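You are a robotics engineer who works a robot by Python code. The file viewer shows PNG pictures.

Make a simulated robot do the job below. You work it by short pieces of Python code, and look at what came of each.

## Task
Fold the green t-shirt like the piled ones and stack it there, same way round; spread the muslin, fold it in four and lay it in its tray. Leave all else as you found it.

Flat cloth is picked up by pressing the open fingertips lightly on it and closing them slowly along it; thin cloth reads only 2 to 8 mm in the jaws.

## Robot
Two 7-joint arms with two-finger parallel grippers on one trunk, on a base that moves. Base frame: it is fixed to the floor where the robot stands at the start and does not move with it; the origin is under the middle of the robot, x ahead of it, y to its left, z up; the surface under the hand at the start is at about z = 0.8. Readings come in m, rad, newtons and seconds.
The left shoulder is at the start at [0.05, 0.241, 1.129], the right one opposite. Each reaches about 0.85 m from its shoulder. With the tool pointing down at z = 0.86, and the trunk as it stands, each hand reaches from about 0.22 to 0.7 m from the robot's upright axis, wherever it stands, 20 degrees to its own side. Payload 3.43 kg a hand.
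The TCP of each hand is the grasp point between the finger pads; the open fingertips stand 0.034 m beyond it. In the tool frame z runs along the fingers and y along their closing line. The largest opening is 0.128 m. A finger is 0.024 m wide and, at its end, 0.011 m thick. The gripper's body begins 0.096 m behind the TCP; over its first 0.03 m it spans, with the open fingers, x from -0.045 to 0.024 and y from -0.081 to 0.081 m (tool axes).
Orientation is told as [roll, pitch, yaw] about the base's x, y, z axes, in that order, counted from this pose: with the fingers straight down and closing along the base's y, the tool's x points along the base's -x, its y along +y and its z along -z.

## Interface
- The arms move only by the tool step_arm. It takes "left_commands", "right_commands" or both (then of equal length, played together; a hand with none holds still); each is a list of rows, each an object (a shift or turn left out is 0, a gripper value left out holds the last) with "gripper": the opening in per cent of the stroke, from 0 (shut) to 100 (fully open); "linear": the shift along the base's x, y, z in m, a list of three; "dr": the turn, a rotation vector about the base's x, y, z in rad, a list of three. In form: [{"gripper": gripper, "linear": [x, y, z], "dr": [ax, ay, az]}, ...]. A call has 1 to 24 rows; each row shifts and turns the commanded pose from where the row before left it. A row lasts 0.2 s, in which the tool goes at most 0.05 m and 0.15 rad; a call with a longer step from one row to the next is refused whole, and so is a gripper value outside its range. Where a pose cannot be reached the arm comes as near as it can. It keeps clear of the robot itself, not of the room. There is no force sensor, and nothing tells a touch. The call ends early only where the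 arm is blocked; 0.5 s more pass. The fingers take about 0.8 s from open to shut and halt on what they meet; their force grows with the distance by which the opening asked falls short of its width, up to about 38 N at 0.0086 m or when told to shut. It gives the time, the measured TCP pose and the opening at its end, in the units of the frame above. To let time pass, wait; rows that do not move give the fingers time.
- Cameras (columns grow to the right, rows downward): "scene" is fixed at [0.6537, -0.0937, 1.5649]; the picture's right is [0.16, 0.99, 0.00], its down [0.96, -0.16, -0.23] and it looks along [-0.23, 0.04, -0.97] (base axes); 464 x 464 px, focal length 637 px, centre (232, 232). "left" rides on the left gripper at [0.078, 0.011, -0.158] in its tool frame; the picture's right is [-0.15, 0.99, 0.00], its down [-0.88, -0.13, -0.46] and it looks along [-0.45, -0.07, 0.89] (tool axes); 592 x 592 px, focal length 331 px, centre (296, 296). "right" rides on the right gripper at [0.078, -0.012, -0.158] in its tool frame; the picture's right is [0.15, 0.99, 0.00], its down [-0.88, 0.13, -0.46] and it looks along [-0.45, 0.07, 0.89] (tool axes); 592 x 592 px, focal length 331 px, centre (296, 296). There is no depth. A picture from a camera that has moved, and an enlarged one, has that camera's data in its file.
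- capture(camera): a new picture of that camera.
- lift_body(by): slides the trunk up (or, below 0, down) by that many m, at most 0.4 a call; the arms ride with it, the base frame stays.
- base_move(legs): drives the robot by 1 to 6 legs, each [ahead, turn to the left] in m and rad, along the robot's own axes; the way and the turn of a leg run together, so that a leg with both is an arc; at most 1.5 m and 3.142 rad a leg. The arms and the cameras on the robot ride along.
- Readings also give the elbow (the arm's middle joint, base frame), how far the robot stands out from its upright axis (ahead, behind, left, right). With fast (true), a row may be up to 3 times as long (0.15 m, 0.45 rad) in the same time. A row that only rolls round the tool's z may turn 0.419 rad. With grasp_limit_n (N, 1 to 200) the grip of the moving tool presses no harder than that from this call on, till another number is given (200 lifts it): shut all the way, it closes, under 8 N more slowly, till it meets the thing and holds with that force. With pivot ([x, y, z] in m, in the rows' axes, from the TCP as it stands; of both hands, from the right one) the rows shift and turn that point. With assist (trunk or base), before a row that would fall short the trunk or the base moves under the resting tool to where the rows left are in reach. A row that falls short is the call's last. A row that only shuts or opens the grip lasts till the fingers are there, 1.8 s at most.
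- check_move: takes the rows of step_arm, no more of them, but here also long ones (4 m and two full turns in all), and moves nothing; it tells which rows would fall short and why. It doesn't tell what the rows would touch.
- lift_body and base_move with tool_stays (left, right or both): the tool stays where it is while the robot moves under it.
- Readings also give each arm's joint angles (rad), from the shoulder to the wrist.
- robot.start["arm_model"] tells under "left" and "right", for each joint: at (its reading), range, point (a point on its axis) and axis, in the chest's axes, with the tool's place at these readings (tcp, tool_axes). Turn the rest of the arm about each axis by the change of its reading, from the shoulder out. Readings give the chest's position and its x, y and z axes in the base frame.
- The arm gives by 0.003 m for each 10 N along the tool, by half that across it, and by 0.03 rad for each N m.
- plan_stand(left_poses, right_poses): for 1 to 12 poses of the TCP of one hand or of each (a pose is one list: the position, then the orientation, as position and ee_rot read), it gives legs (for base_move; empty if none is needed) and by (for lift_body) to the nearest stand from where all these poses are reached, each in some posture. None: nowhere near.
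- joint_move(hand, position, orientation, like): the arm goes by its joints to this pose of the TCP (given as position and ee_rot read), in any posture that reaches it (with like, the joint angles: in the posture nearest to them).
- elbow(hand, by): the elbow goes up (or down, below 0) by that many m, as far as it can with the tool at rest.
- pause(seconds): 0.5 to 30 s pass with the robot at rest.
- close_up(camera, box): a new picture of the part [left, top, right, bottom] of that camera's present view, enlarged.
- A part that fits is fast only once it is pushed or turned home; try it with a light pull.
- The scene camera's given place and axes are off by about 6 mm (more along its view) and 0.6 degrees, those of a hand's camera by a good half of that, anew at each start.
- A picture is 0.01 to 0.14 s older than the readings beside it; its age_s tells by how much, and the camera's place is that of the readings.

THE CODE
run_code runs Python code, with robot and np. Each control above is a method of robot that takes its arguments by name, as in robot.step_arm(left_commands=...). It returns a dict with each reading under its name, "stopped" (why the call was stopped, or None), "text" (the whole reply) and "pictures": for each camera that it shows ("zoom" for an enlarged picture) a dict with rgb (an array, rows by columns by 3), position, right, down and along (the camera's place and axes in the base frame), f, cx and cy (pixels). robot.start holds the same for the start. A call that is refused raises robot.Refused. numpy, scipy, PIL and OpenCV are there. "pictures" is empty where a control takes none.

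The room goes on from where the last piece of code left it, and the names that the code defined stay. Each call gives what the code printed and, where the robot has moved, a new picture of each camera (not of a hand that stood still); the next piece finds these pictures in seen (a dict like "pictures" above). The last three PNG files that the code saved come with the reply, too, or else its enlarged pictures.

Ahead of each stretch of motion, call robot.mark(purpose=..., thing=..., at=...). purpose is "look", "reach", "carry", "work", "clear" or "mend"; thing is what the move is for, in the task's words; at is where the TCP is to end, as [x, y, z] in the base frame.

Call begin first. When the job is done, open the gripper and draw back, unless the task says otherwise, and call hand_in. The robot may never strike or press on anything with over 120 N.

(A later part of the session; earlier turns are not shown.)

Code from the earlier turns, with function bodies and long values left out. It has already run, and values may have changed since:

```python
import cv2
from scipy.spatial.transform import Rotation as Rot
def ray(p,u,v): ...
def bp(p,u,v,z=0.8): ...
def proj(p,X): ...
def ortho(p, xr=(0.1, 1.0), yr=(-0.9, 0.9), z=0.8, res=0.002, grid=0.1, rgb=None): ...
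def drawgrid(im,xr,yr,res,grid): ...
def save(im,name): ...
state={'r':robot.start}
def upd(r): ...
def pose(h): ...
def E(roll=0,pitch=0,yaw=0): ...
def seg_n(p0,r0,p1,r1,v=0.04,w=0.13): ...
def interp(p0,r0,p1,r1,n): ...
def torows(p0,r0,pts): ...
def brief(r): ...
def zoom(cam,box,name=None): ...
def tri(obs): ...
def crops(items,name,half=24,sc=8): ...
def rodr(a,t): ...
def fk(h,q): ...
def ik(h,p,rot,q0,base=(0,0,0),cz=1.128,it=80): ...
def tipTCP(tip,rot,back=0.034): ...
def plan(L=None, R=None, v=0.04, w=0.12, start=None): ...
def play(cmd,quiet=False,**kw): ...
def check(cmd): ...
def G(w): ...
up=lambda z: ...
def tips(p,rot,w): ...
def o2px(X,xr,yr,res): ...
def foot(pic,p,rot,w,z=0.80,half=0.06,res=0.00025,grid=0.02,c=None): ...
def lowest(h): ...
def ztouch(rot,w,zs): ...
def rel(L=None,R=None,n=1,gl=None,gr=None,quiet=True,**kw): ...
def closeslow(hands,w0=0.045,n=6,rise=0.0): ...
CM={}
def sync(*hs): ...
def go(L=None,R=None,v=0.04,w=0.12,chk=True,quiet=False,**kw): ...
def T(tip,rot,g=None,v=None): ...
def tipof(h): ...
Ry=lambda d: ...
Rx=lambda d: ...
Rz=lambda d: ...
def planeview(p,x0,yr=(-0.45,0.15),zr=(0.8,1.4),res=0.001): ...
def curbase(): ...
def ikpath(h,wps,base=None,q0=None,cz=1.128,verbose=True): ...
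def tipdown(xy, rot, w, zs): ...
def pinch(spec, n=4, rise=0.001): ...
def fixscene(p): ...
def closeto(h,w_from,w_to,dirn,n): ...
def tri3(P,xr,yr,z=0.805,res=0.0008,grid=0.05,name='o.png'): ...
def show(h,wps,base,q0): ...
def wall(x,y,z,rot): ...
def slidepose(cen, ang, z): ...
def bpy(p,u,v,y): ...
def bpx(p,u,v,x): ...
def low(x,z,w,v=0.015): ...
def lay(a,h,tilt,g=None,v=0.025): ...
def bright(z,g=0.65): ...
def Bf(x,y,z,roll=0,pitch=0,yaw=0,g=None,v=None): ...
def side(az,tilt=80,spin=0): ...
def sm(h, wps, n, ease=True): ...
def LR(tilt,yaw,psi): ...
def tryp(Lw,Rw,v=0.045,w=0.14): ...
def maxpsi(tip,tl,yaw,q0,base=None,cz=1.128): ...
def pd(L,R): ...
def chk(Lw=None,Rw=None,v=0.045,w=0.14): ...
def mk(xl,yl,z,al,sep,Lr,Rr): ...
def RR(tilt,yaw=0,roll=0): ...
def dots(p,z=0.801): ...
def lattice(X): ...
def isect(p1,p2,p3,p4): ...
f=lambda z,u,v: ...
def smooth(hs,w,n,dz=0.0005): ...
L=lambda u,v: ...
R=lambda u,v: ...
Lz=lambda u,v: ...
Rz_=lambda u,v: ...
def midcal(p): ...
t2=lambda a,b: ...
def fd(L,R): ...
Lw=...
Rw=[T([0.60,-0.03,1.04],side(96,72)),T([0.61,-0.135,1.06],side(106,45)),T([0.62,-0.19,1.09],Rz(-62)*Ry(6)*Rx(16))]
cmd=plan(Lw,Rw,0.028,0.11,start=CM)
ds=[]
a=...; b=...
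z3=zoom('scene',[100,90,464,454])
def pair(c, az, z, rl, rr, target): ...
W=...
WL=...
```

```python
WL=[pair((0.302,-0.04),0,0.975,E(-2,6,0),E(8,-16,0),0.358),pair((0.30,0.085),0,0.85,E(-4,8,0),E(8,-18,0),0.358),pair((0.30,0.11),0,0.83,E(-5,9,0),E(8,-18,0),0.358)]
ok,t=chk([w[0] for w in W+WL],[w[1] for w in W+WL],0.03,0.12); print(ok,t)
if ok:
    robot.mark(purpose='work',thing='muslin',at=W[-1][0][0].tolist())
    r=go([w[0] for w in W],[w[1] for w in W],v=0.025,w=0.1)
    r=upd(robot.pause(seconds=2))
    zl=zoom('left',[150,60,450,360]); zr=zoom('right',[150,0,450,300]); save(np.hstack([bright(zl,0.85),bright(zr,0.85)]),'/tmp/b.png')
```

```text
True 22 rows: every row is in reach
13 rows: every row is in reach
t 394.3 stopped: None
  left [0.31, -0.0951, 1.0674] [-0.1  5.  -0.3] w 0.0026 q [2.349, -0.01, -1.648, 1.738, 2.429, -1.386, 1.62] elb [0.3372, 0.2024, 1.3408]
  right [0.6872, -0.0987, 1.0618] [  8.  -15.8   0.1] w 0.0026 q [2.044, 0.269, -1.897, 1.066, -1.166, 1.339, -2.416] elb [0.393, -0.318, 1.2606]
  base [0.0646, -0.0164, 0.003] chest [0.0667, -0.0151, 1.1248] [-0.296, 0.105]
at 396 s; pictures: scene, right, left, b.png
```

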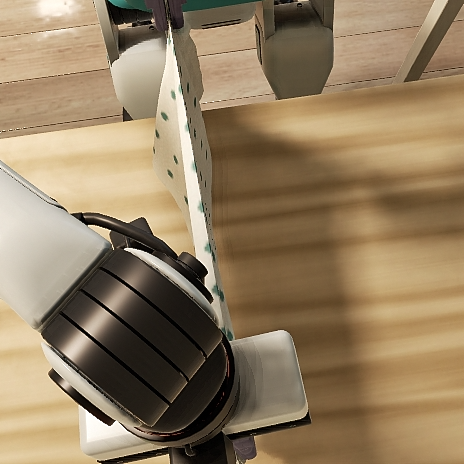

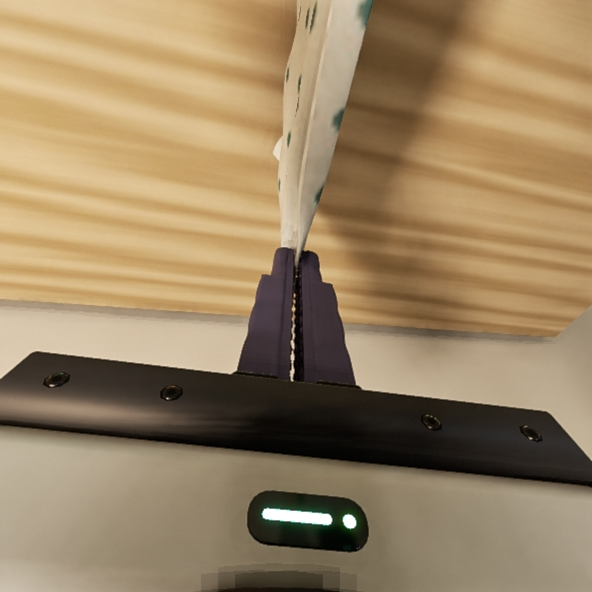

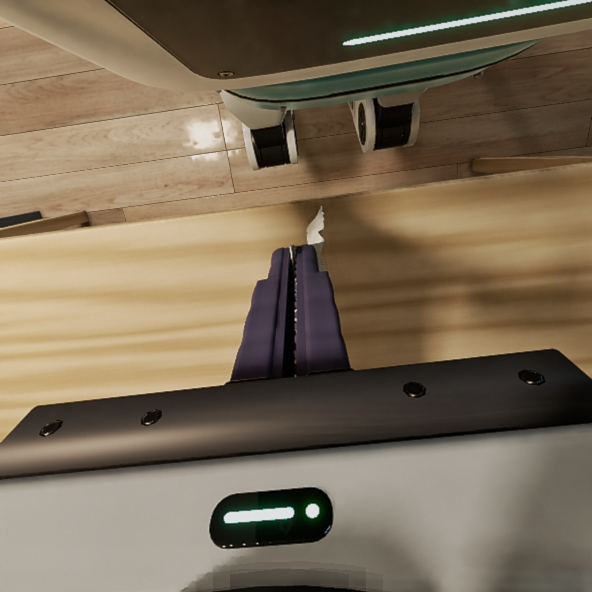

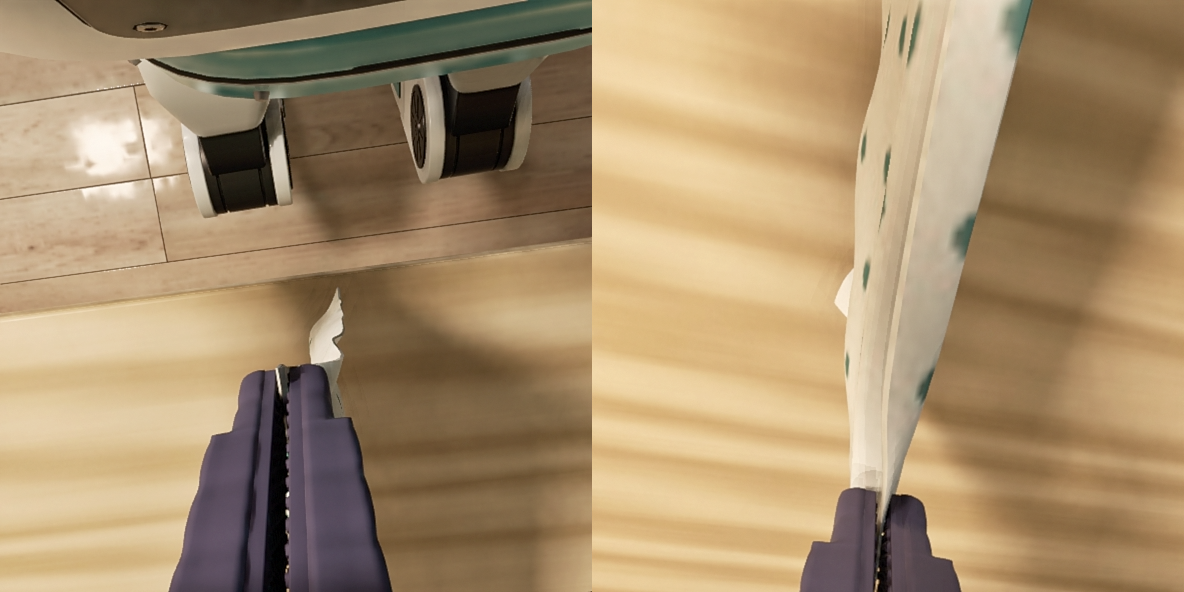

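```python
robot.mark(purpose='work',thing='muslin',at=WL[-1][0][0].tolist())
r=go([w[0] for w in WL[:2]],[w[1] for w in WL[:2]],v=0.025,w=0.1)
P={c:robot.capture(camera=c)['pictures'][c] for c in ['scene','right','left']}
save(ortho(fixscene(P['scene']),(0.24,0.76),(-0.2,0.22),0.802,0.0006,0.05),'/tmp/a.png')
```

```text
12 rows: every row is in reach
t 399.3 stopped: None
  left [0.305, 0.0863, 0.884] [-4.   8.1 -0.4] w 0.0026 q [2.131, 0.517, -2.138, 2.416, 1.885, -0.962, 1.627] elb [0.3562, 0.3649, 1.2623]
  right [0.6816, 0.0823, 0.8795] [  8.4 -17.9  -0.3] w 0.0026 q [1.712, -0.211, -2.019, 0.777, -1.302, 1.047, -2.185] elb [0.4186, -0.1737, 1.159]
  base [0.0646, -0.0164, 0.003] chest [0.067, -0.0167, 1.1262] [-0.296, 0.105]
at 399 s; pictures: scene, right, left, a.png
```

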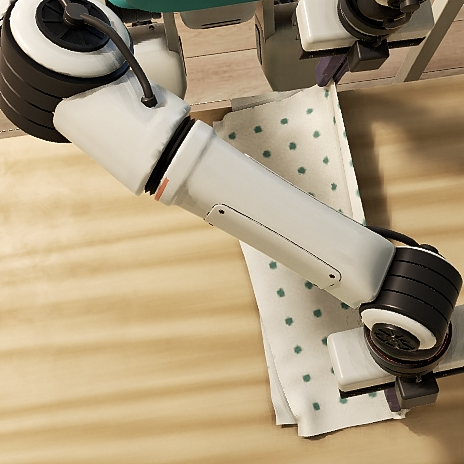

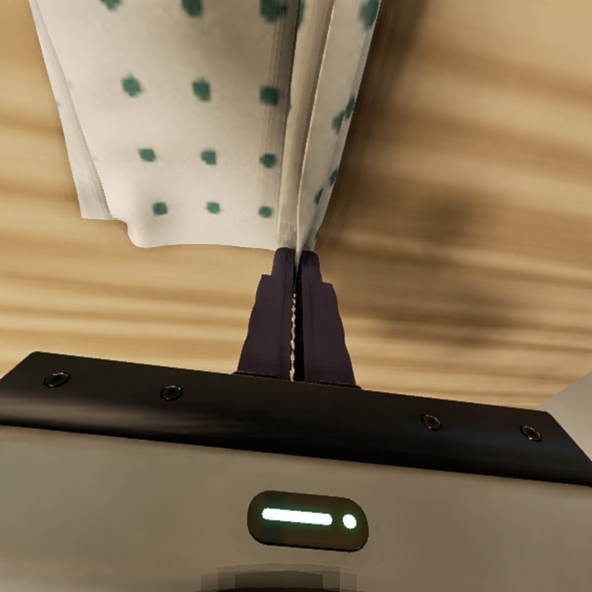

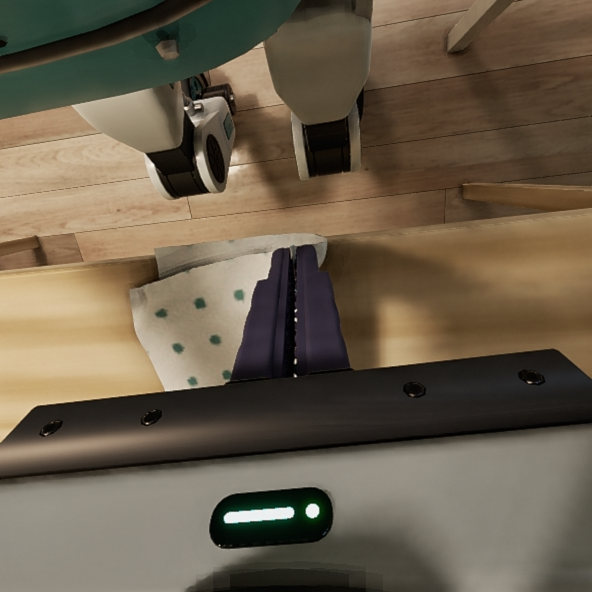

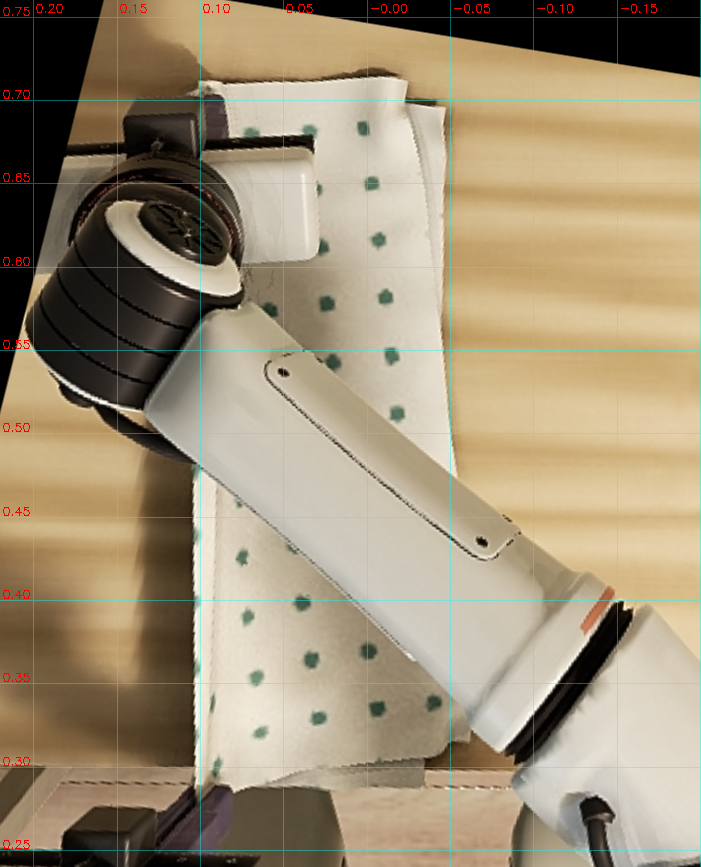

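```python
import linecache
brief(state['r'])
```

```text
t 399.3 stopped: None
  left [0.305, 0.0863, 0.884] [-4.   8.1 -0.4] w 0.0026 q [2.131, 0.517, -2.138, 2.416, 1.885, -0.962, 1.627] elb [0.3562, 0.3649, 1.2623]
  right [0.6816, 0.0823, 0.8795] [  8.4 -17.9  -0.3] w 0.0026 q [1.712, -0.211, -2.019, 0.777, -1.302, 1.047, -2.185] elb [0.4186, -0.1737, 1.159]
  base [0.0646, -0.0164, 0.003] chest [0.067, -0.0167, 1.1262] [-0.296, 0.105]
at 399 s; pictures: none, as the robot has not moved
```

```python
ps=robot.capture(camera='scene')['pictures']['scene']
pl=robot.capture(camera='left')['pictures']['left']
pr=robot.capture(camera='right')['pictures']['right']
z=zoom('scene',(100,0,464,364))
save(bright(z),'a.png'); save(pl['rgb'],'b.png'); save(pr['rgb'],'c.png')
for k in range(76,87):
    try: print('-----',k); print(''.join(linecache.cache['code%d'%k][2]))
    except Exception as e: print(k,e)
```

```text
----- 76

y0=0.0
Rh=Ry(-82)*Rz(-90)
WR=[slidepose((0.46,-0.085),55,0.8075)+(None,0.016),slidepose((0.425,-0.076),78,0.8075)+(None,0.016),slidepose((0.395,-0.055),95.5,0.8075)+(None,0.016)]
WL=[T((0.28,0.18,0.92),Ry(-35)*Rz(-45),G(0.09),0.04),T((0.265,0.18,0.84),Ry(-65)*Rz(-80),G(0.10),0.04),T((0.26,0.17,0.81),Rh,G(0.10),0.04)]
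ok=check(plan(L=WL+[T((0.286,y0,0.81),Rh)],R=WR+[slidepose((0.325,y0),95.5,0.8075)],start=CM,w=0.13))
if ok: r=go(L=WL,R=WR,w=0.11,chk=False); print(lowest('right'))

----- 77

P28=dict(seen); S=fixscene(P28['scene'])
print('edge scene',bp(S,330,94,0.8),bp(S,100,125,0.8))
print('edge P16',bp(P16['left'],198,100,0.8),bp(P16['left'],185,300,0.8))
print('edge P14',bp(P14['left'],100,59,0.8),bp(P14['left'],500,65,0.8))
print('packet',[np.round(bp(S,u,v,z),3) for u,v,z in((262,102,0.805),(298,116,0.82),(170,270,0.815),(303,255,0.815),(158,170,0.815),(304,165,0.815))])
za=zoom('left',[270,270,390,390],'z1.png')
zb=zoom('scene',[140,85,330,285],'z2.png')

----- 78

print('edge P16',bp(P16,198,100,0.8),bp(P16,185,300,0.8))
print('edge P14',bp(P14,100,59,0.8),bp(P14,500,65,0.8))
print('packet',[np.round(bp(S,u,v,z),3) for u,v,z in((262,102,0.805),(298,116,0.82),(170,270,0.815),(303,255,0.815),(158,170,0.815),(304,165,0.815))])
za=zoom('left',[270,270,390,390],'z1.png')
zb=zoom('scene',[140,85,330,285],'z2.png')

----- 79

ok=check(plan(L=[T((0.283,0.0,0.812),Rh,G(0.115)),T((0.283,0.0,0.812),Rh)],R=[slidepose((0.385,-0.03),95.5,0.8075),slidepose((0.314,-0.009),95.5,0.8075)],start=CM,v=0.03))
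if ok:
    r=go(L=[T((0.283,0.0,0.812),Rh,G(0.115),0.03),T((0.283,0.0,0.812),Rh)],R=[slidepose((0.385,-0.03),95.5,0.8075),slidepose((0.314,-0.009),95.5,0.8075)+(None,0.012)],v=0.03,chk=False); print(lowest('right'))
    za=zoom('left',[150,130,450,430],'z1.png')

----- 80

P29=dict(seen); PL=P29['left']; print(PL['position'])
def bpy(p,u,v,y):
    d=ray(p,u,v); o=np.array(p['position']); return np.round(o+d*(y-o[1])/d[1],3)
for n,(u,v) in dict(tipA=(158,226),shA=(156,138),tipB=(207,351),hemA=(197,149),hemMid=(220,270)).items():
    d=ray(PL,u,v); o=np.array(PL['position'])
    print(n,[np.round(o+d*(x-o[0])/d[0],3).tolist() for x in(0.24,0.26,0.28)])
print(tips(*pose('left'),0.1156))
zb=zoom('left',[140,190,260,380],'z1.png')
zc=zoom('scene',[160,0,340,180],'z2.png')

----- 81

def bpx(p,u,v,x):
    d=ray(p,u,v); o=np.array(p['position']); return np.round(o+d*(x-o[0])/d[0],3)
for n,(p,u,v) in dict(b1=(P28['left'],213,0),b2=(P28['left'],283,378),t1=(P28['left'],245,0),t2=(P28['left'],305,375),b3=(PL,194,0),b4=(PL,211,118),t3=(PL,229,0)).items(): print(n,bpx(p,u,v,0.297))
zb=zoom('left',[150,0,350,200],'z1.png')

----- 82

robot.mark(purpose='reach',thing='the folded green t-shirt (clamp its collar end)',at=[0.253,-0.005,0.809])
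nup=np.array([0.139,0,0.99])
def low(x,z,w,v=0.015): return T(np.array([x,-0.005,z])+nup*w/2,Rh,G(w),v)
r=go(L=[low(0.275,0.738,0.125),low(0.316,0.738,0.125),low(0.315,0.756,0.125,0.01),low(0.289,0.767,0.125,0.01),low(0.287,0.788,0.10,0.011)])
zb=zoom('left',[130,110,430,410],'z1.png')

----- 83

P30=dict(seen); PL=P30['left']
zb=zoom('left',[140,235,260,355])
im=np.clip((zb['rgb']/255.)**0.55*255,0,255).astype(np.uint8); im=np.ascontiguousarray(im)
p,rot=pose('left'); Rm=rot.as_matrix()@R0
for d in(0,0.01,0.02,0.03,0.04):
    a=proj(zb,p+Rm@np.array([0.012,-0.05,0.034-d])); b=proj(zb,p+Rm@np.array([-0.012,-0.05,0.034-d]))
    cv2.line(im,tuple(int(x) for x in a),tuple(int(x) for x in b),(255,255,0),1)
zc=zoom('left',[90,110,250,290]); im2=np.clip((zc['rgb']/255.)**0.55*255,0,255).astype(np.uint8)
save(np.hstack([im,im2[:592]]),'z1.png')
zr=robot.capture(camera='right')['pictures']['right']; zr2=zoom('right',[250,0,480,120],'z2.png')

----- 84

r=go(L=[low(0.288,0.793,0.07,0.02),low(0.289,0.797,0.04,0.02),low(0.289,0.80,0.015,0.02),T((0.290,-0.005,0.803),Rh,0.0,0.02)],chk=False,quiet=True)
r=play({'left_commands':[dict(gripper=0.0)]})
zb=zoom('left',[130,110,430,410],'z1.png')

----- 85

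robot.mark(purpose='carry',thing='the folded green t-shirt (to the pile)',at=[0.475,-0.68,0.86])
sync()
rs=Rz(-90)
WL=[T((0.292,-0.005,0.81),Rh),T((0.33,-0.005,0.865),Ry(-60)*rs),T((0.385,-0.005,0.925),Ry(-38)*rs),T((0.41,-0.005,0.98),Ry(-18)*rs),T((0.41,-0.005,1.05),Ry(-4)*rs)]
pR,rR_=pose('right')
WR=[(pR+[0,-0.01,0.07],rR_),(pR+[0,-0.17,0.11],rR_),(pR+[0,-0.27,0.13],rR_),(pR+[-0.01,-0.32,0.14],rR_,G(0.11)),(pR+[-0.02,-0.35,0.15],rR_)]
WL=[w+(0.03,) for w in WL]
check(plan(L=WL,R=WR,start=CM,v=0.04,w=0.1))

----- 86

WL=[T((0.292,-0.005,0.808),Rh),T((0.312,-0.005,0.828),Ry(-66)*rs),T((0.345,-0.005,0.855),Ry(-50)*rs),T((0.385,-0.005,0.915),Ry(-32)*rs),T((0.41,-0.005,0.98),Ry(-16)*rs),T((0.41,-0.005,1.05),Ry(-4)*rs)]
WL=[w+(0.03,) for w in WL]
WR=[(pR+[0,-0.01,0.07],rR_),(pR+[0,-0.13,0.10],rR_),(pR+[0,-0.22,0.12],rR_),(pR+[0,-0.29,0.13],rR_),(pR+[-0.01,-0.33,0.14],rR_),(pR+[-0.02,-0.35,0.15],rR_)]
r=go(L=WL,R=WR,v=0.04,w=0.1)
at 399 s; pictures: a.png, b.png, c.png
```

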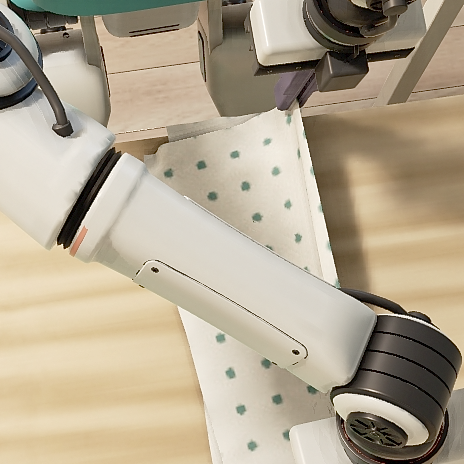

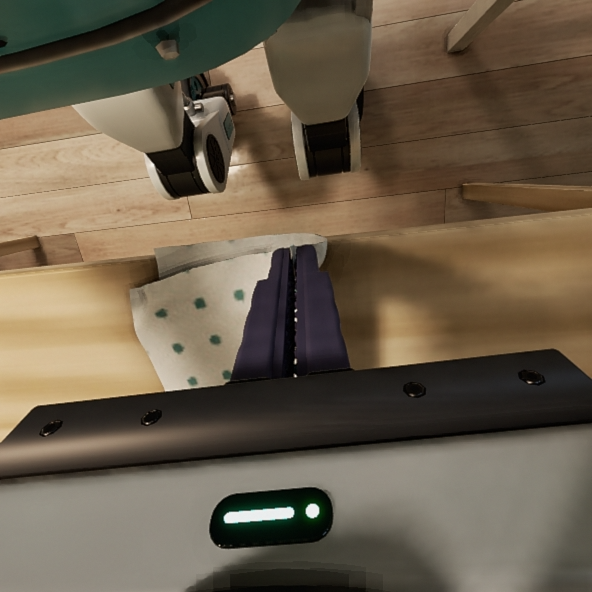

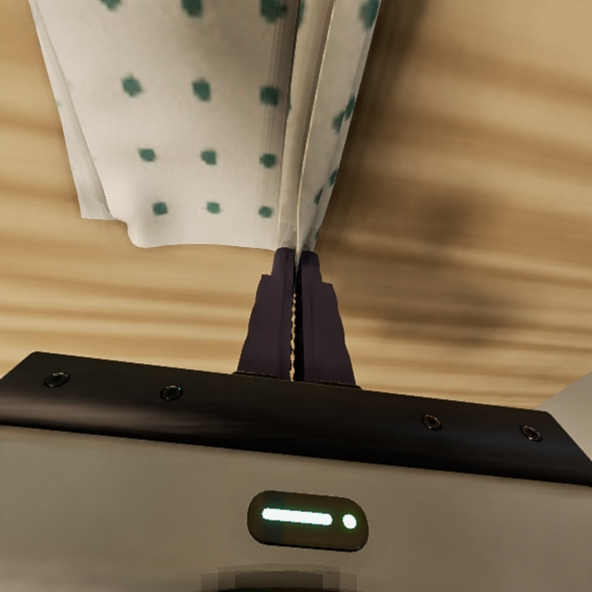

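```python
print(WL[2][0][0],WL[2][1][0], fd(*WL[2]))
for dx in (0,-0.01,-0.02):
    L,R=pair((0.30+dx,0.11),0,0.83,E(-5,9,0),E(8,-18,0),0.358)
    L2=(L[0]+[0,0.035,0.005],L[1]); R2=(R[0]+[0,0.035,0.005],R[1])
    L3=(L[0]+[0.02,0.06,0.08],L[1]); R3=(R[0]+[-0.02,0.04,0.08],R[1])
    print(dx,chk([L,L2,L3],[R,R2,R3]))
za=zoom('left',(120,200,350,430)); save(bright(za),'a.png')
zb=zoom('right',(40,0,400,360)); save(bright(zb),'b.png')
for n,(u,v) in dict(topc=(132,290),lowc=(155,248),lowfold=(325,237),edge1=(60,264),edge2=(500,216)).items(): print(n,np.round(bp(pl,u,v,0.802),3))
for n,(u,v) in dict(topc=(133,246),lowc=(81,218),e1=(30,0),e2=(36,0),fold1=(380,0),fold2=(315,245)).items(): print(n,np.round(bp(pr,u,v,0.802),3))
```

```text
[0.30529853 0.1129633  0.86345362] [0.68158375 0.10526811 0.86202123] 0.3579999998136724
0 (False, "4 rows: right hand would fall short: row 2 (row 2: the arm would meet the robot's body; short by 0.035 m and 0.0 rad; no clear posture reaches the las")
-0.01 (False, "4 rows: right hand would fall short: row 2 (row 2: the arm would meet the robot's body; short by 0.03 m and 0.0 rad; no clear posture reaches the last")
-0.02 (False, '4 rows: left hand would fall short: row 2 (row 2: joint 4 at its end (1 is at the shoulder); short by 0.029 m and 0.0 rad; another posture of the arm')
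topc [ 0.312 -0.06   0.802]
lowc [ 0.281 -0.03   0.802]
lowfold [0.289 0.104 0.802]
edge1 [ 0.283 -0.116  0.802]
edge2 [0.29  0.227 0.802]
topc [ 0.722 -0.025  0.802]
lowc [ 0.703 -0.054  0.802]
e1 [ 0.592 -0.046  0.802]
e2 [ 0.591 -0.044  0.802]
fold1 [0.565 0.106 0.802]
fold2 [0.707 0.107 0.802]
at 399 s; pictures: scene, a.png, b.png
```

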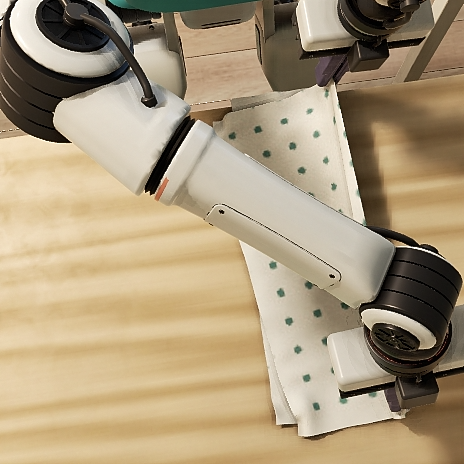

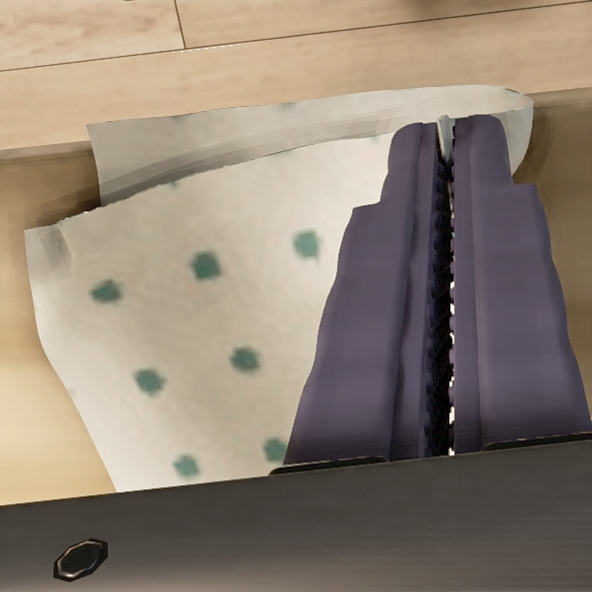

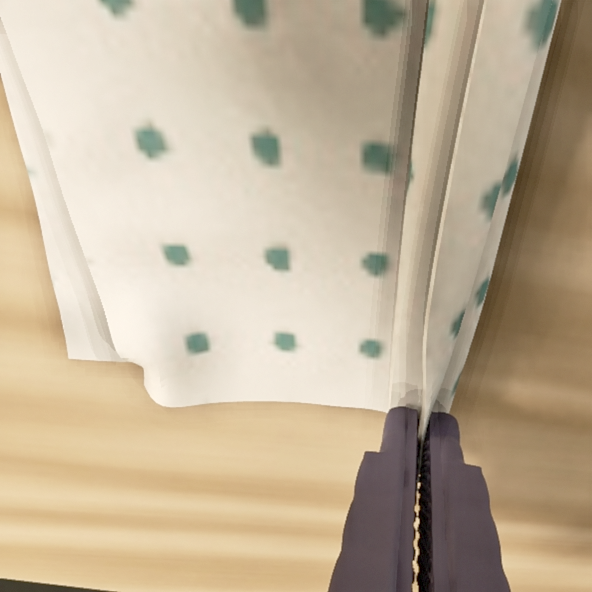

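```python
for dx,y,rr in ((-0.01,0.11,E(8,-18,0)),(-0.01,0.12,E(10,-18,0)),(-0.01,0.13,E(14,-18,0)),(-0.01,0.14,E(18,-18,0))):
    L,R=pair((0.30+dx,y),0,0.828,E(-5,10,0),rr,0.358)
    print(dx,y,chk([L],[R]))
print(robot.check_move(right_commands=[dict(linear=[-0.01,0.02,-0.02]),dict(linear=[0,0.01,0]),dict(linear=[0,0.01,0]),dict(linear=[0,0.01,0])])['text'])
```

```text
-0.01 0.11 (True, '1 rows: every row is in reach')
-0.01 0.12 (True, '1 rows: every row is in reach')
-0.01 0.13 (True, '2 rows: every row is in reach')
-0.01 0.14 (True, '2 rows: every row is in reach')
right hand would fall short: row 3, 4 (row 3: the arm would meet the robot's body; short by 0.009 m and 0.0 rad; no clear posture reaches the last pose from here; it does with the base 0.1 m ahead and 0.0 to the left; it does with the tool turned by [0.192, -0.192, 0.035] rad about the base axes; with assist the robot looks for a place from which the rows are in reach)
at 399 s; pictures: scene
```

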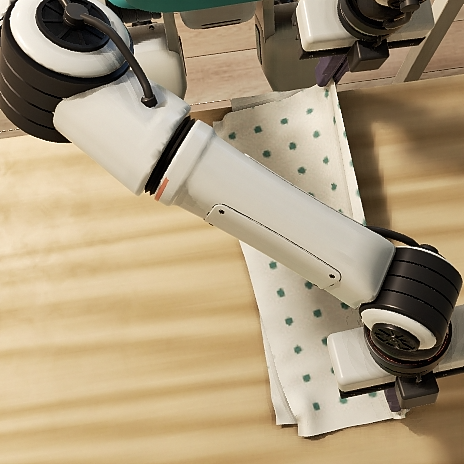

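```python
L,R=pair((0.29,0.11),0,0.828,E(-5,10,0),E(8,-18,0),0.358)
robot.mark(purpose='work',thing='the muslin (first fold, laying it down)',at=L[0].tolist())
r=go(sm('left',[L],4),sm('right',[R],4))
```

```text
4 rows: every row is in reach
t 400.6 stopped: None
  left [0.297, 0.1134, 0.8621] [-4.9  9.9 -0.1] w 0.0026 q [2.094, 0.613, -2.231, 2.461, 1.794, -0.939, 1.592] elb [0.3489, 0.3905, 1.2481]
  right [0.6737, 0.1053, 0.8603] [  8.3 -18.1  -0.3] w 0.0026 q [1.665, -0.284, -2.032, 0.709, -1.318, 1.035, -2.166] elb [0.4099, -0.152, 1.1435]
  base [0.0647, -0.0164, 0.003] chest [0.0672, -0.0164, 1.1262] [-0.296, 0.105]
at 401 s; pictures: scene, right, left
```

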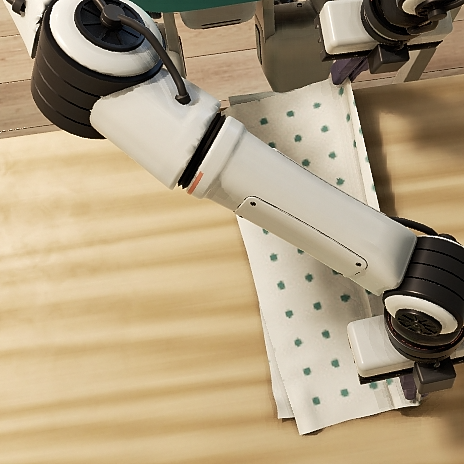

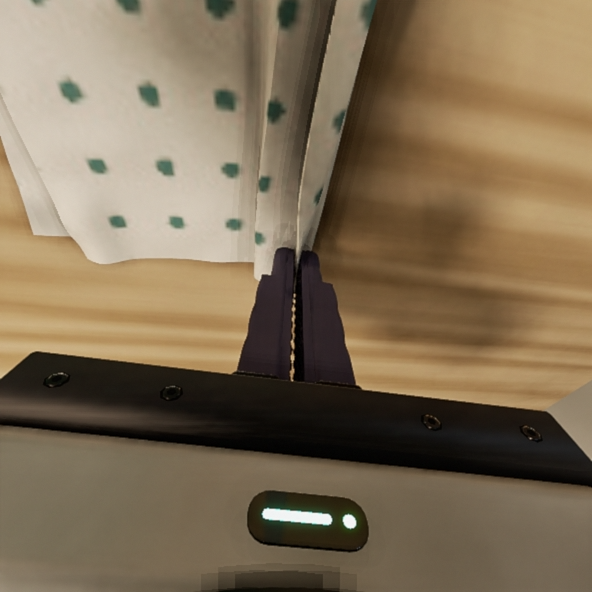

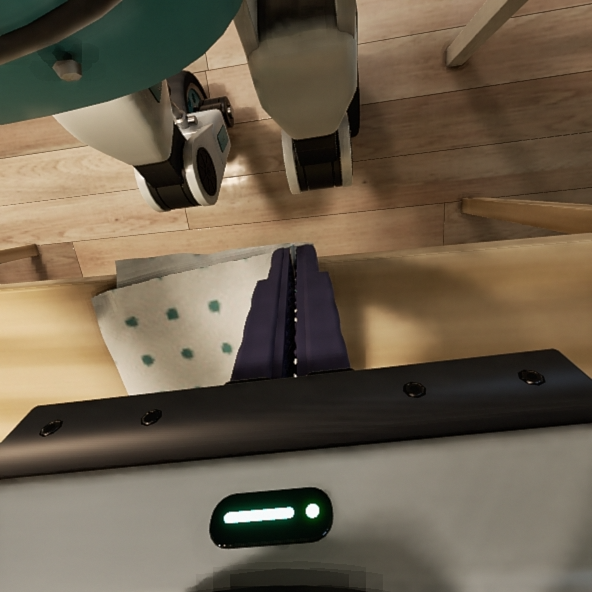

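```python
P=dict(seen)
za=zoom('right',(170,100,400,330)); save(bright(za,0.9),'a.png')
zb=zoom('scene',(250,290,440,464)); save(bright(zb,0.9),'b.png')
zc=zoom('scene',(220,50,400,230)); save(bright(zc,0.9),'c.png')
pr=P['right']; pl=P['left']; S=fixscene(P['scene'])
for n,(u,v) in dict(topc=(93,298),lowc=(117,260),edge1=(60,283),edge2=(500,240)).items(): print(n,np.round(bp(pl,u,v,0.802),3))
for n,(u,v) in dict(topc=(90,261),lowc=(34,236),d1=(117,221),d2=(177,222),d3=(233,224),d4=(259,238)).items(): print(n,np.round(bp(pr,u,v,0.802),3))
for n,(u,v) in dict(d1=(316,401),d2=(345,393)).items(): print(n,np.round(bp(S,u,v,0.802),3))
print(tri(pr,(117,221),S,(316,401)) if 1 else '')
```

```text
topc [ 0.304 -0.059  0.802]
lowc [ 0.277 -0.03   0.802]
edge1 [ 0.289 -0.083  0.802]
edge2 [0.293 0.241 0.802]
topc [ 0.713 -0.022  0.802]
lowc [ 0.696 -0.049  0.802]
d1 [0.679 0.001 0.802]
d2 [0.676 0.036 0.802]
d3 [0.673 0.07  0.802]
d4 [0.682 0.087 0.802]
d1 [0.678 0.003 0.802]
d2 [0.674 0.038 0.802]
Traceback (most recent call last):
  File "code193", line 9, in <module>
    print(tri(pr,(117,221),S,(316,401)) if 1 else '')
          ~~~^^^^^^^^^^^^^^^^^^^^^^^^^^
TypeError: tri() takes 1 positional argument but 4 were given
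at 401 s; pictures: a.png, b.png, c.png
```

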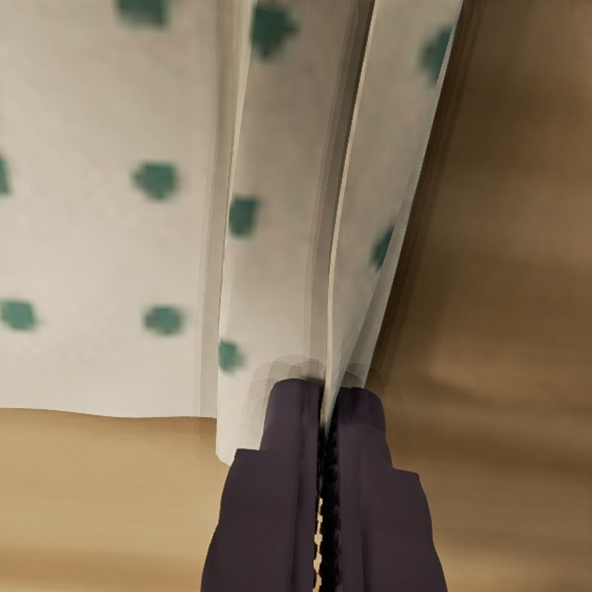

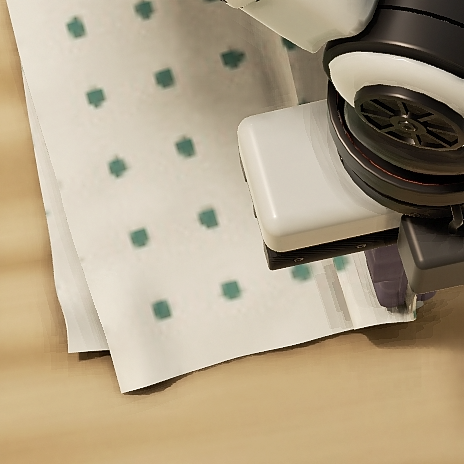

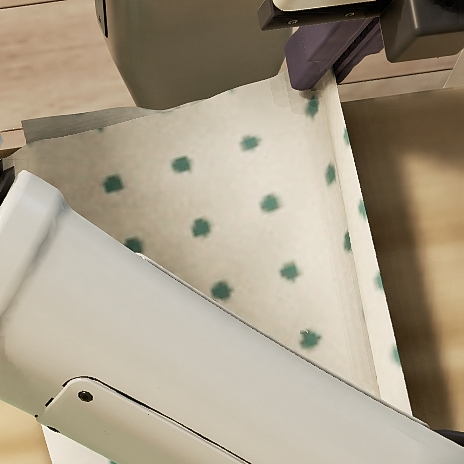

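```python
for n,(u,v) in dict(d1=(132,322),d2=(172,314),d3=(214,305),e1=(148,360),e2=(187,353),e3=(227,348)).items(): print(n,np.round(bp(pl,u,v,0.802),3))
f=lambda u,v:(220+u/2.578,50+v/2.578)
for n,(u,v) in dict(c=(22,148),lc=(22,120),d1=(112,183),d2=(180,163),d3=(250,143),d4=(312,105),e4=(331,172),f4=(347,241),ridge=(362,245),r1=(378,280)).items(): print(n,np.round(bp(S,*f(u,v),0.802),3),np.round(bp(S,*f(u,v),0.825),3))
print(tipof('left'),tipof('right'))
im=ortho(S,(0.22,0.78),(-0.15,0.22),0.802,0.0007,0.05); save(im,'a.png')
zb=zoom('left',(220,200,380,360)); save(bright(zb,0.7),'b.png')
```

```text
d1 [ 0.327 -0.033  0.802]
d2 [0.323 0.003 0.802]
d3 [0.319 0.039 0.802]
e1 [ 0.362 -0.028  0.802]
e2 [0.358 0.007 0.802]
e3 [0.356 0.042 0.802]
c [ 0.299 -0.038  0.802] [ 0.31  -0.04   0.825]
lc [ 0.284 -0.036  0.802] [ 0.295 -0.037  0.825]
d1 [0.325 0.003 0.802] [0.335 0.    0.825]
d2 [0.32  0.039 0.802] [0.33  0.035 0.825]
d3 [0.315 0.075 0.802] [0.325 0.07  0.825]
d4 [0.3   0.11  0.802] [0.31  0.104 0.825]
e4 [0.337 0.112 0.802] [0.346 0.106 0.825]
f4 [0.374 0.113 0.802] [0.382 0.106 0.825]
ridge [0.377 0.119 0.802] [0.385 0.113 0.825]
r1 [0.397 0.123 0.802] [0.404 0.117 0.825]
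[0.29119892 0.11051928 0.82872263] [0.68417963 0.11016041 0.82832261]
at 401 s; pictures: a.png, b.png
```

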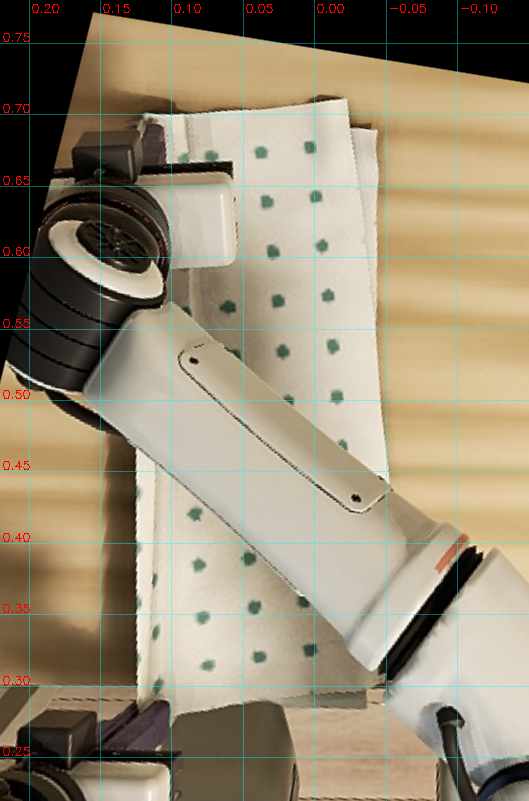

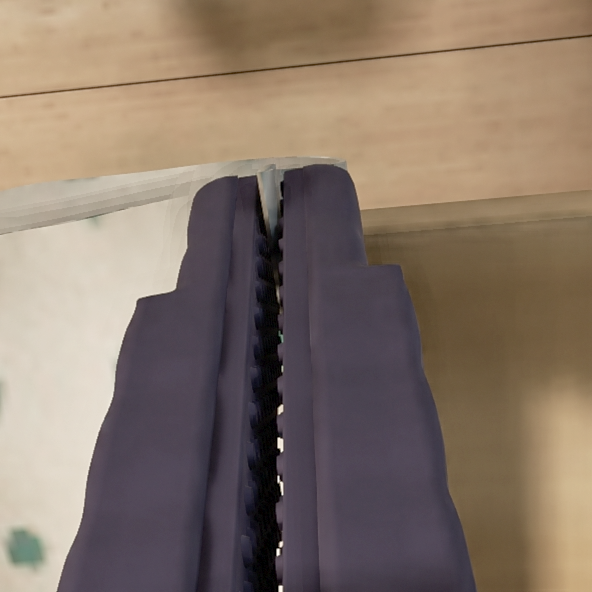

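```python
Lw=[T((0.292,0.122,0.829),E(-5,10,0),G(0.025),0.012),T((0.297,0.135,0.85),E(-5,9,0),G(0.03),0.025),T((0.33,0.14,0.92),E(0,4,0),G(0.02))]
Rw=[T((0.684,0.122,0.829),E(11,-18,0),G(0.025),0.012),T((0.684,0.127,0.85),E(13,-18,0),G(0.03),0.025),T((0.675,0.06,0.91),E(6,-16,0),G(0.02))]
Lw.append(T((0.34,0.14,0.93),E(0,2,0),0.0)); Rw.append(T((0.655,-0.08,0.91),E(0,-12,0),0.0))
print(chk(Lw,Rw))
if chk(Lw,Rw)[0]:
    robot.mark(purpose='clear',thing='the muslin (let go of the first fold)',at=Rw[-1][0].tolist())
    r=go(Lw,Rw,v=0.035,chk=False)
```

```text
(True, '10 rows: every row is in reach')
t 403.4 stopped: None
  left [0.341, 0.1409, 0.9652] [0.1 2.2 0.2] w 0.0001 q [2.363, 0.74, -2.063, 2.396, 2.075, -1.248, 1.419] elb [0.2896, 0.4205, 1.2924]
  right [0.6528, -0.0832, 0.9452] [  0.2 -11.9   0.2] w 0.0 q [1.951, 0.215, -2.032, 1.25, -1.258, 1.23, -2.197] elb [0.4061, -0.3039, 1.2294]
  base [0.0647, -0.0164, 0.003] chest [0.0676, -0.0155, 1.1249] [-0.296, 0.105]
at 403 s; pictures: scene, right, left
```

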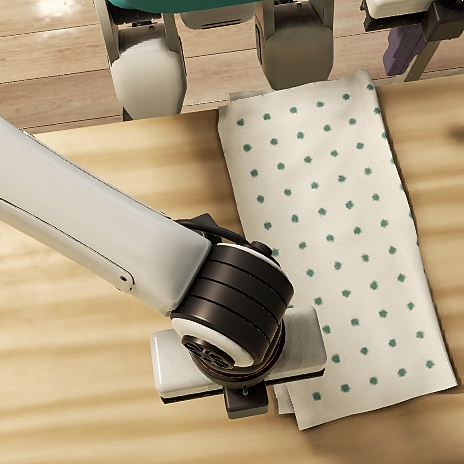

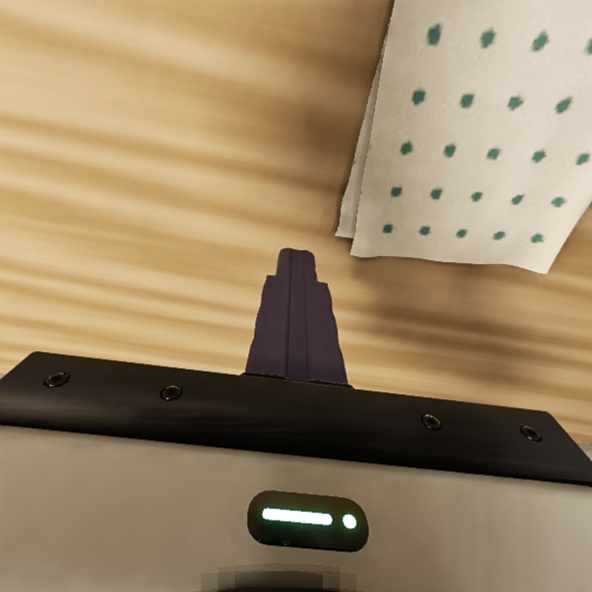

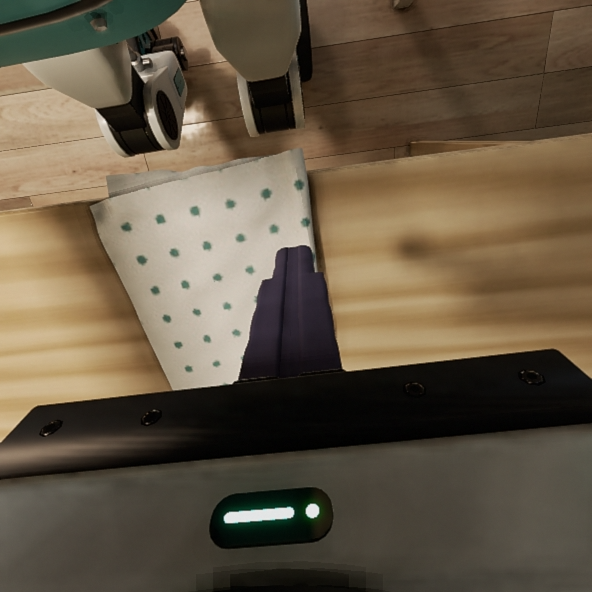

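```python
P=dict(seen); pr=P['right']; pl=P['left']; S=fixscene(P['scene'])
im=ortho(S,(0.22,0.78),(-0.12,0.22),0.802,0.0007,0.05)
im2=ortho(pl,(0.22,0.78),(-0.12,0.22),0.802,0.0007,0.05)
im3=ortho(pr,(0.22,0.78),(-0.12,0.22),0.802,0.0007,0.05)
save(np.hstack([im,im2,im3]),'a.png')
zb=zoom('left',(80,100,340,360)); save(bright(zb,0.8),'b.png')
zc=zoom('right',(320,20,592,292)); save(bright(zc,0.8),'c.png')
```

```text
at 403 s; pictures: a.png, b.png, c.png
```

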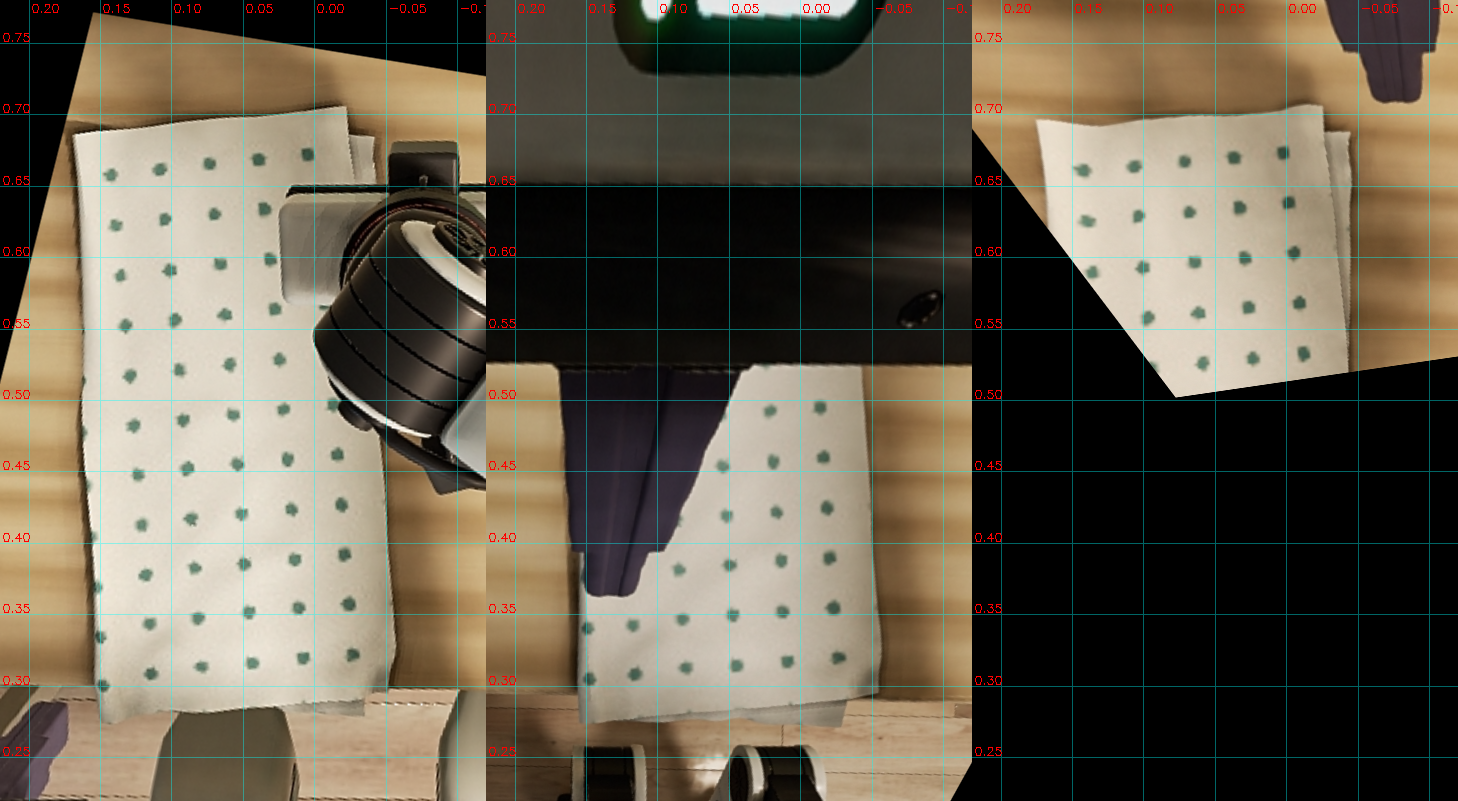

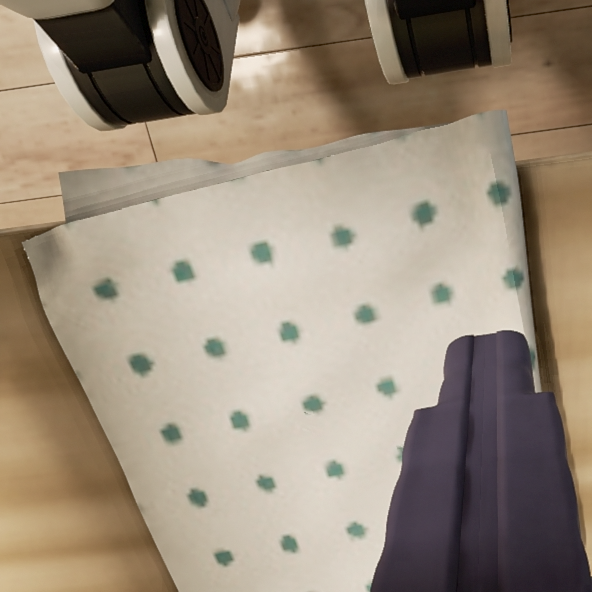

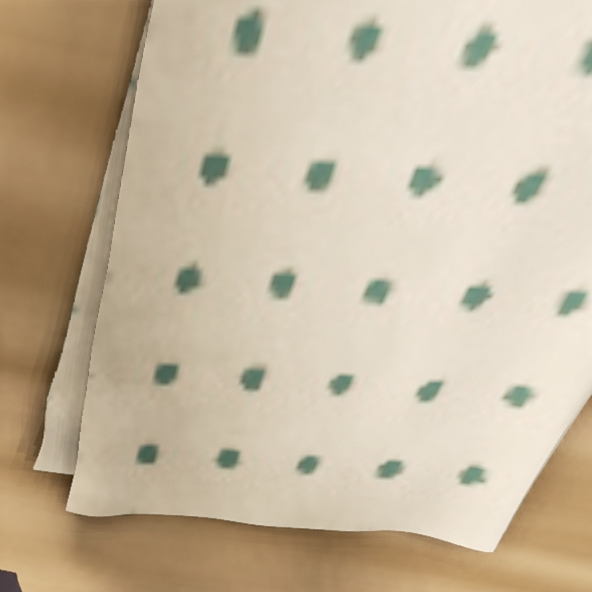

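```python
rl=E(0,0,0); rr=E(0,-6,0)
aL=np.array([0.338,-0.012]); aR=np.array([0.655,0.012])
dL=np.array([-0.021,0.019]); dR=np.array([-0.019,-0.018])
def up(p,h): return p+np.array([0,0,h])
pL=tipdown(aL,rl,0,0.8); pR=tipdown(aR,rr,0,0.8013)
Lw=[(up(pL,0.05)+[0,0.02,0],rl,0.0),(up(pL,0.012),rl,0.0,0.025),(pL,rl,0.0,0.006)]
Rw=[(up(pR,0.05)+[0,-0.015,0],rr,0.0),(up(pR,0.012),rr,0.0,0.025),(pR,rr,0.0,0.006)]
L2=[(pL+[*dL,0],rl,0.0,0.005)]; R2=[(pR+[*dR,0],rr,0.0,0.005)]
print(chk(Lw+L2,Rw+R2))
if chk(Lw+L2,Rw+R2)[0]:
    robot.mark(purpose='work',thing='the muslin (true up the top layer of the first fold)',at=(pR+[*dR,0]).tolist())
    r=go(Lw,Rw,chk=False,quiet=True); print(lowest('left'),lowest('right'))
    r=go(L2,R2,chk=False); print(lowest('left'),lowest('right'))
```

```text
(True, '14 rows: every row is in reach')
0.8029183935392241 0.8019330180267565
t 407.0 stopped: None
  left [0.3198, 0.0064, 0.8366] [-0.5  0.1 -0.1] w 0.0001 q [2.084, 0.047, -2.147, 2.243, 1.702, -0.841, 1.988] elb [0.3944, 0.226, 1.2682]
  right [0.6355, -0.0055, 0.836] [-0.1 -6.  -0.1] w 0.0 q [1.703, -0.038, -2.047, 0.99, -1.267, 1.194, -2.173] elb [0.426, -0.2258, 1.1576]
  base [0.0647, -0.0164, 0.003] chest [0.0663, -0.0155, 1.1256] [-0.296, 0.105]
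0.8024899453843093 0.800927031185807
at 407 s; pictures: scene, right, left
```

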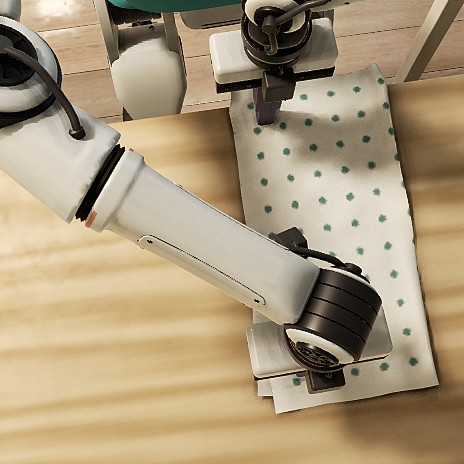

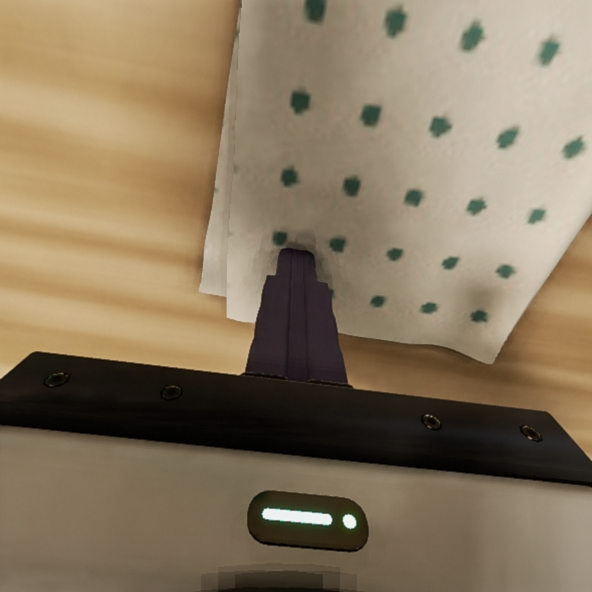

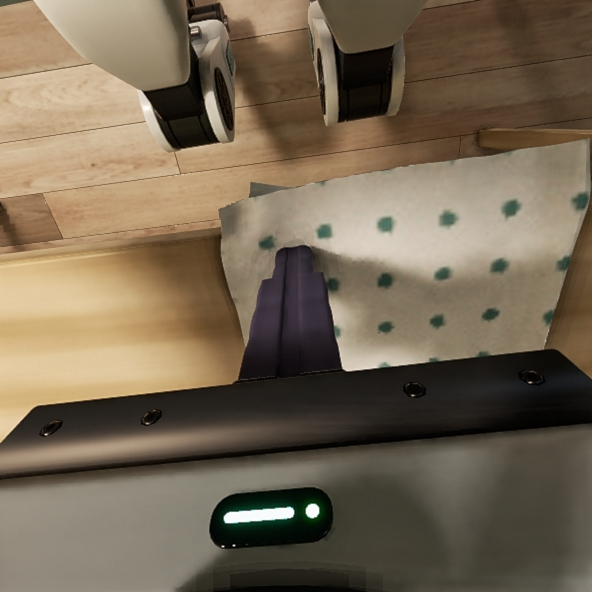

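```python
P=dict(seen); pr=P['right']; pl=P['left']; S=fixscene(P['scene'])
def o3(xr=(0.22,0.78),yr=(-0.12,0.22),res=0.0007,z=0.802,name='a.png'):
    save(np.hstack([ortho(p,xr,yr,z,res,0.05) for p in (fixscene(seen['scene']),seen['left'],seen['right'])]),name)
o3()
for n,(u,v) in dict(topc=(219,210),lowc=(250,182),fold=(590,138),edge1=(100,240)).items(): print(n,np.round(bp(pl,u,v,0.802),3))
for n,(u,v) in dict(topc=(226,318),lowc=(200,292),fold=(493,363)).items(): print(n,np.round(bp(pr,u,v,0.802),3))
zb=zoom('left',(190,130,350,290)); save(bright(zb,0.8),'b.png')
```

```text
topc [ 0.278 -0.033  0.802]
lowc [ 0.266 -0.012  0.802]
fold [0.27  0.168 0.802]
edge1 [ 0.285 -0.108  0.802]
topc [ 0.685 -0.049  0.802]
lowc [ 0.667 -0.067  0.802]
fold [0.697 0.152 0.802]
at 407 s; pictures: a.png, b.png
```

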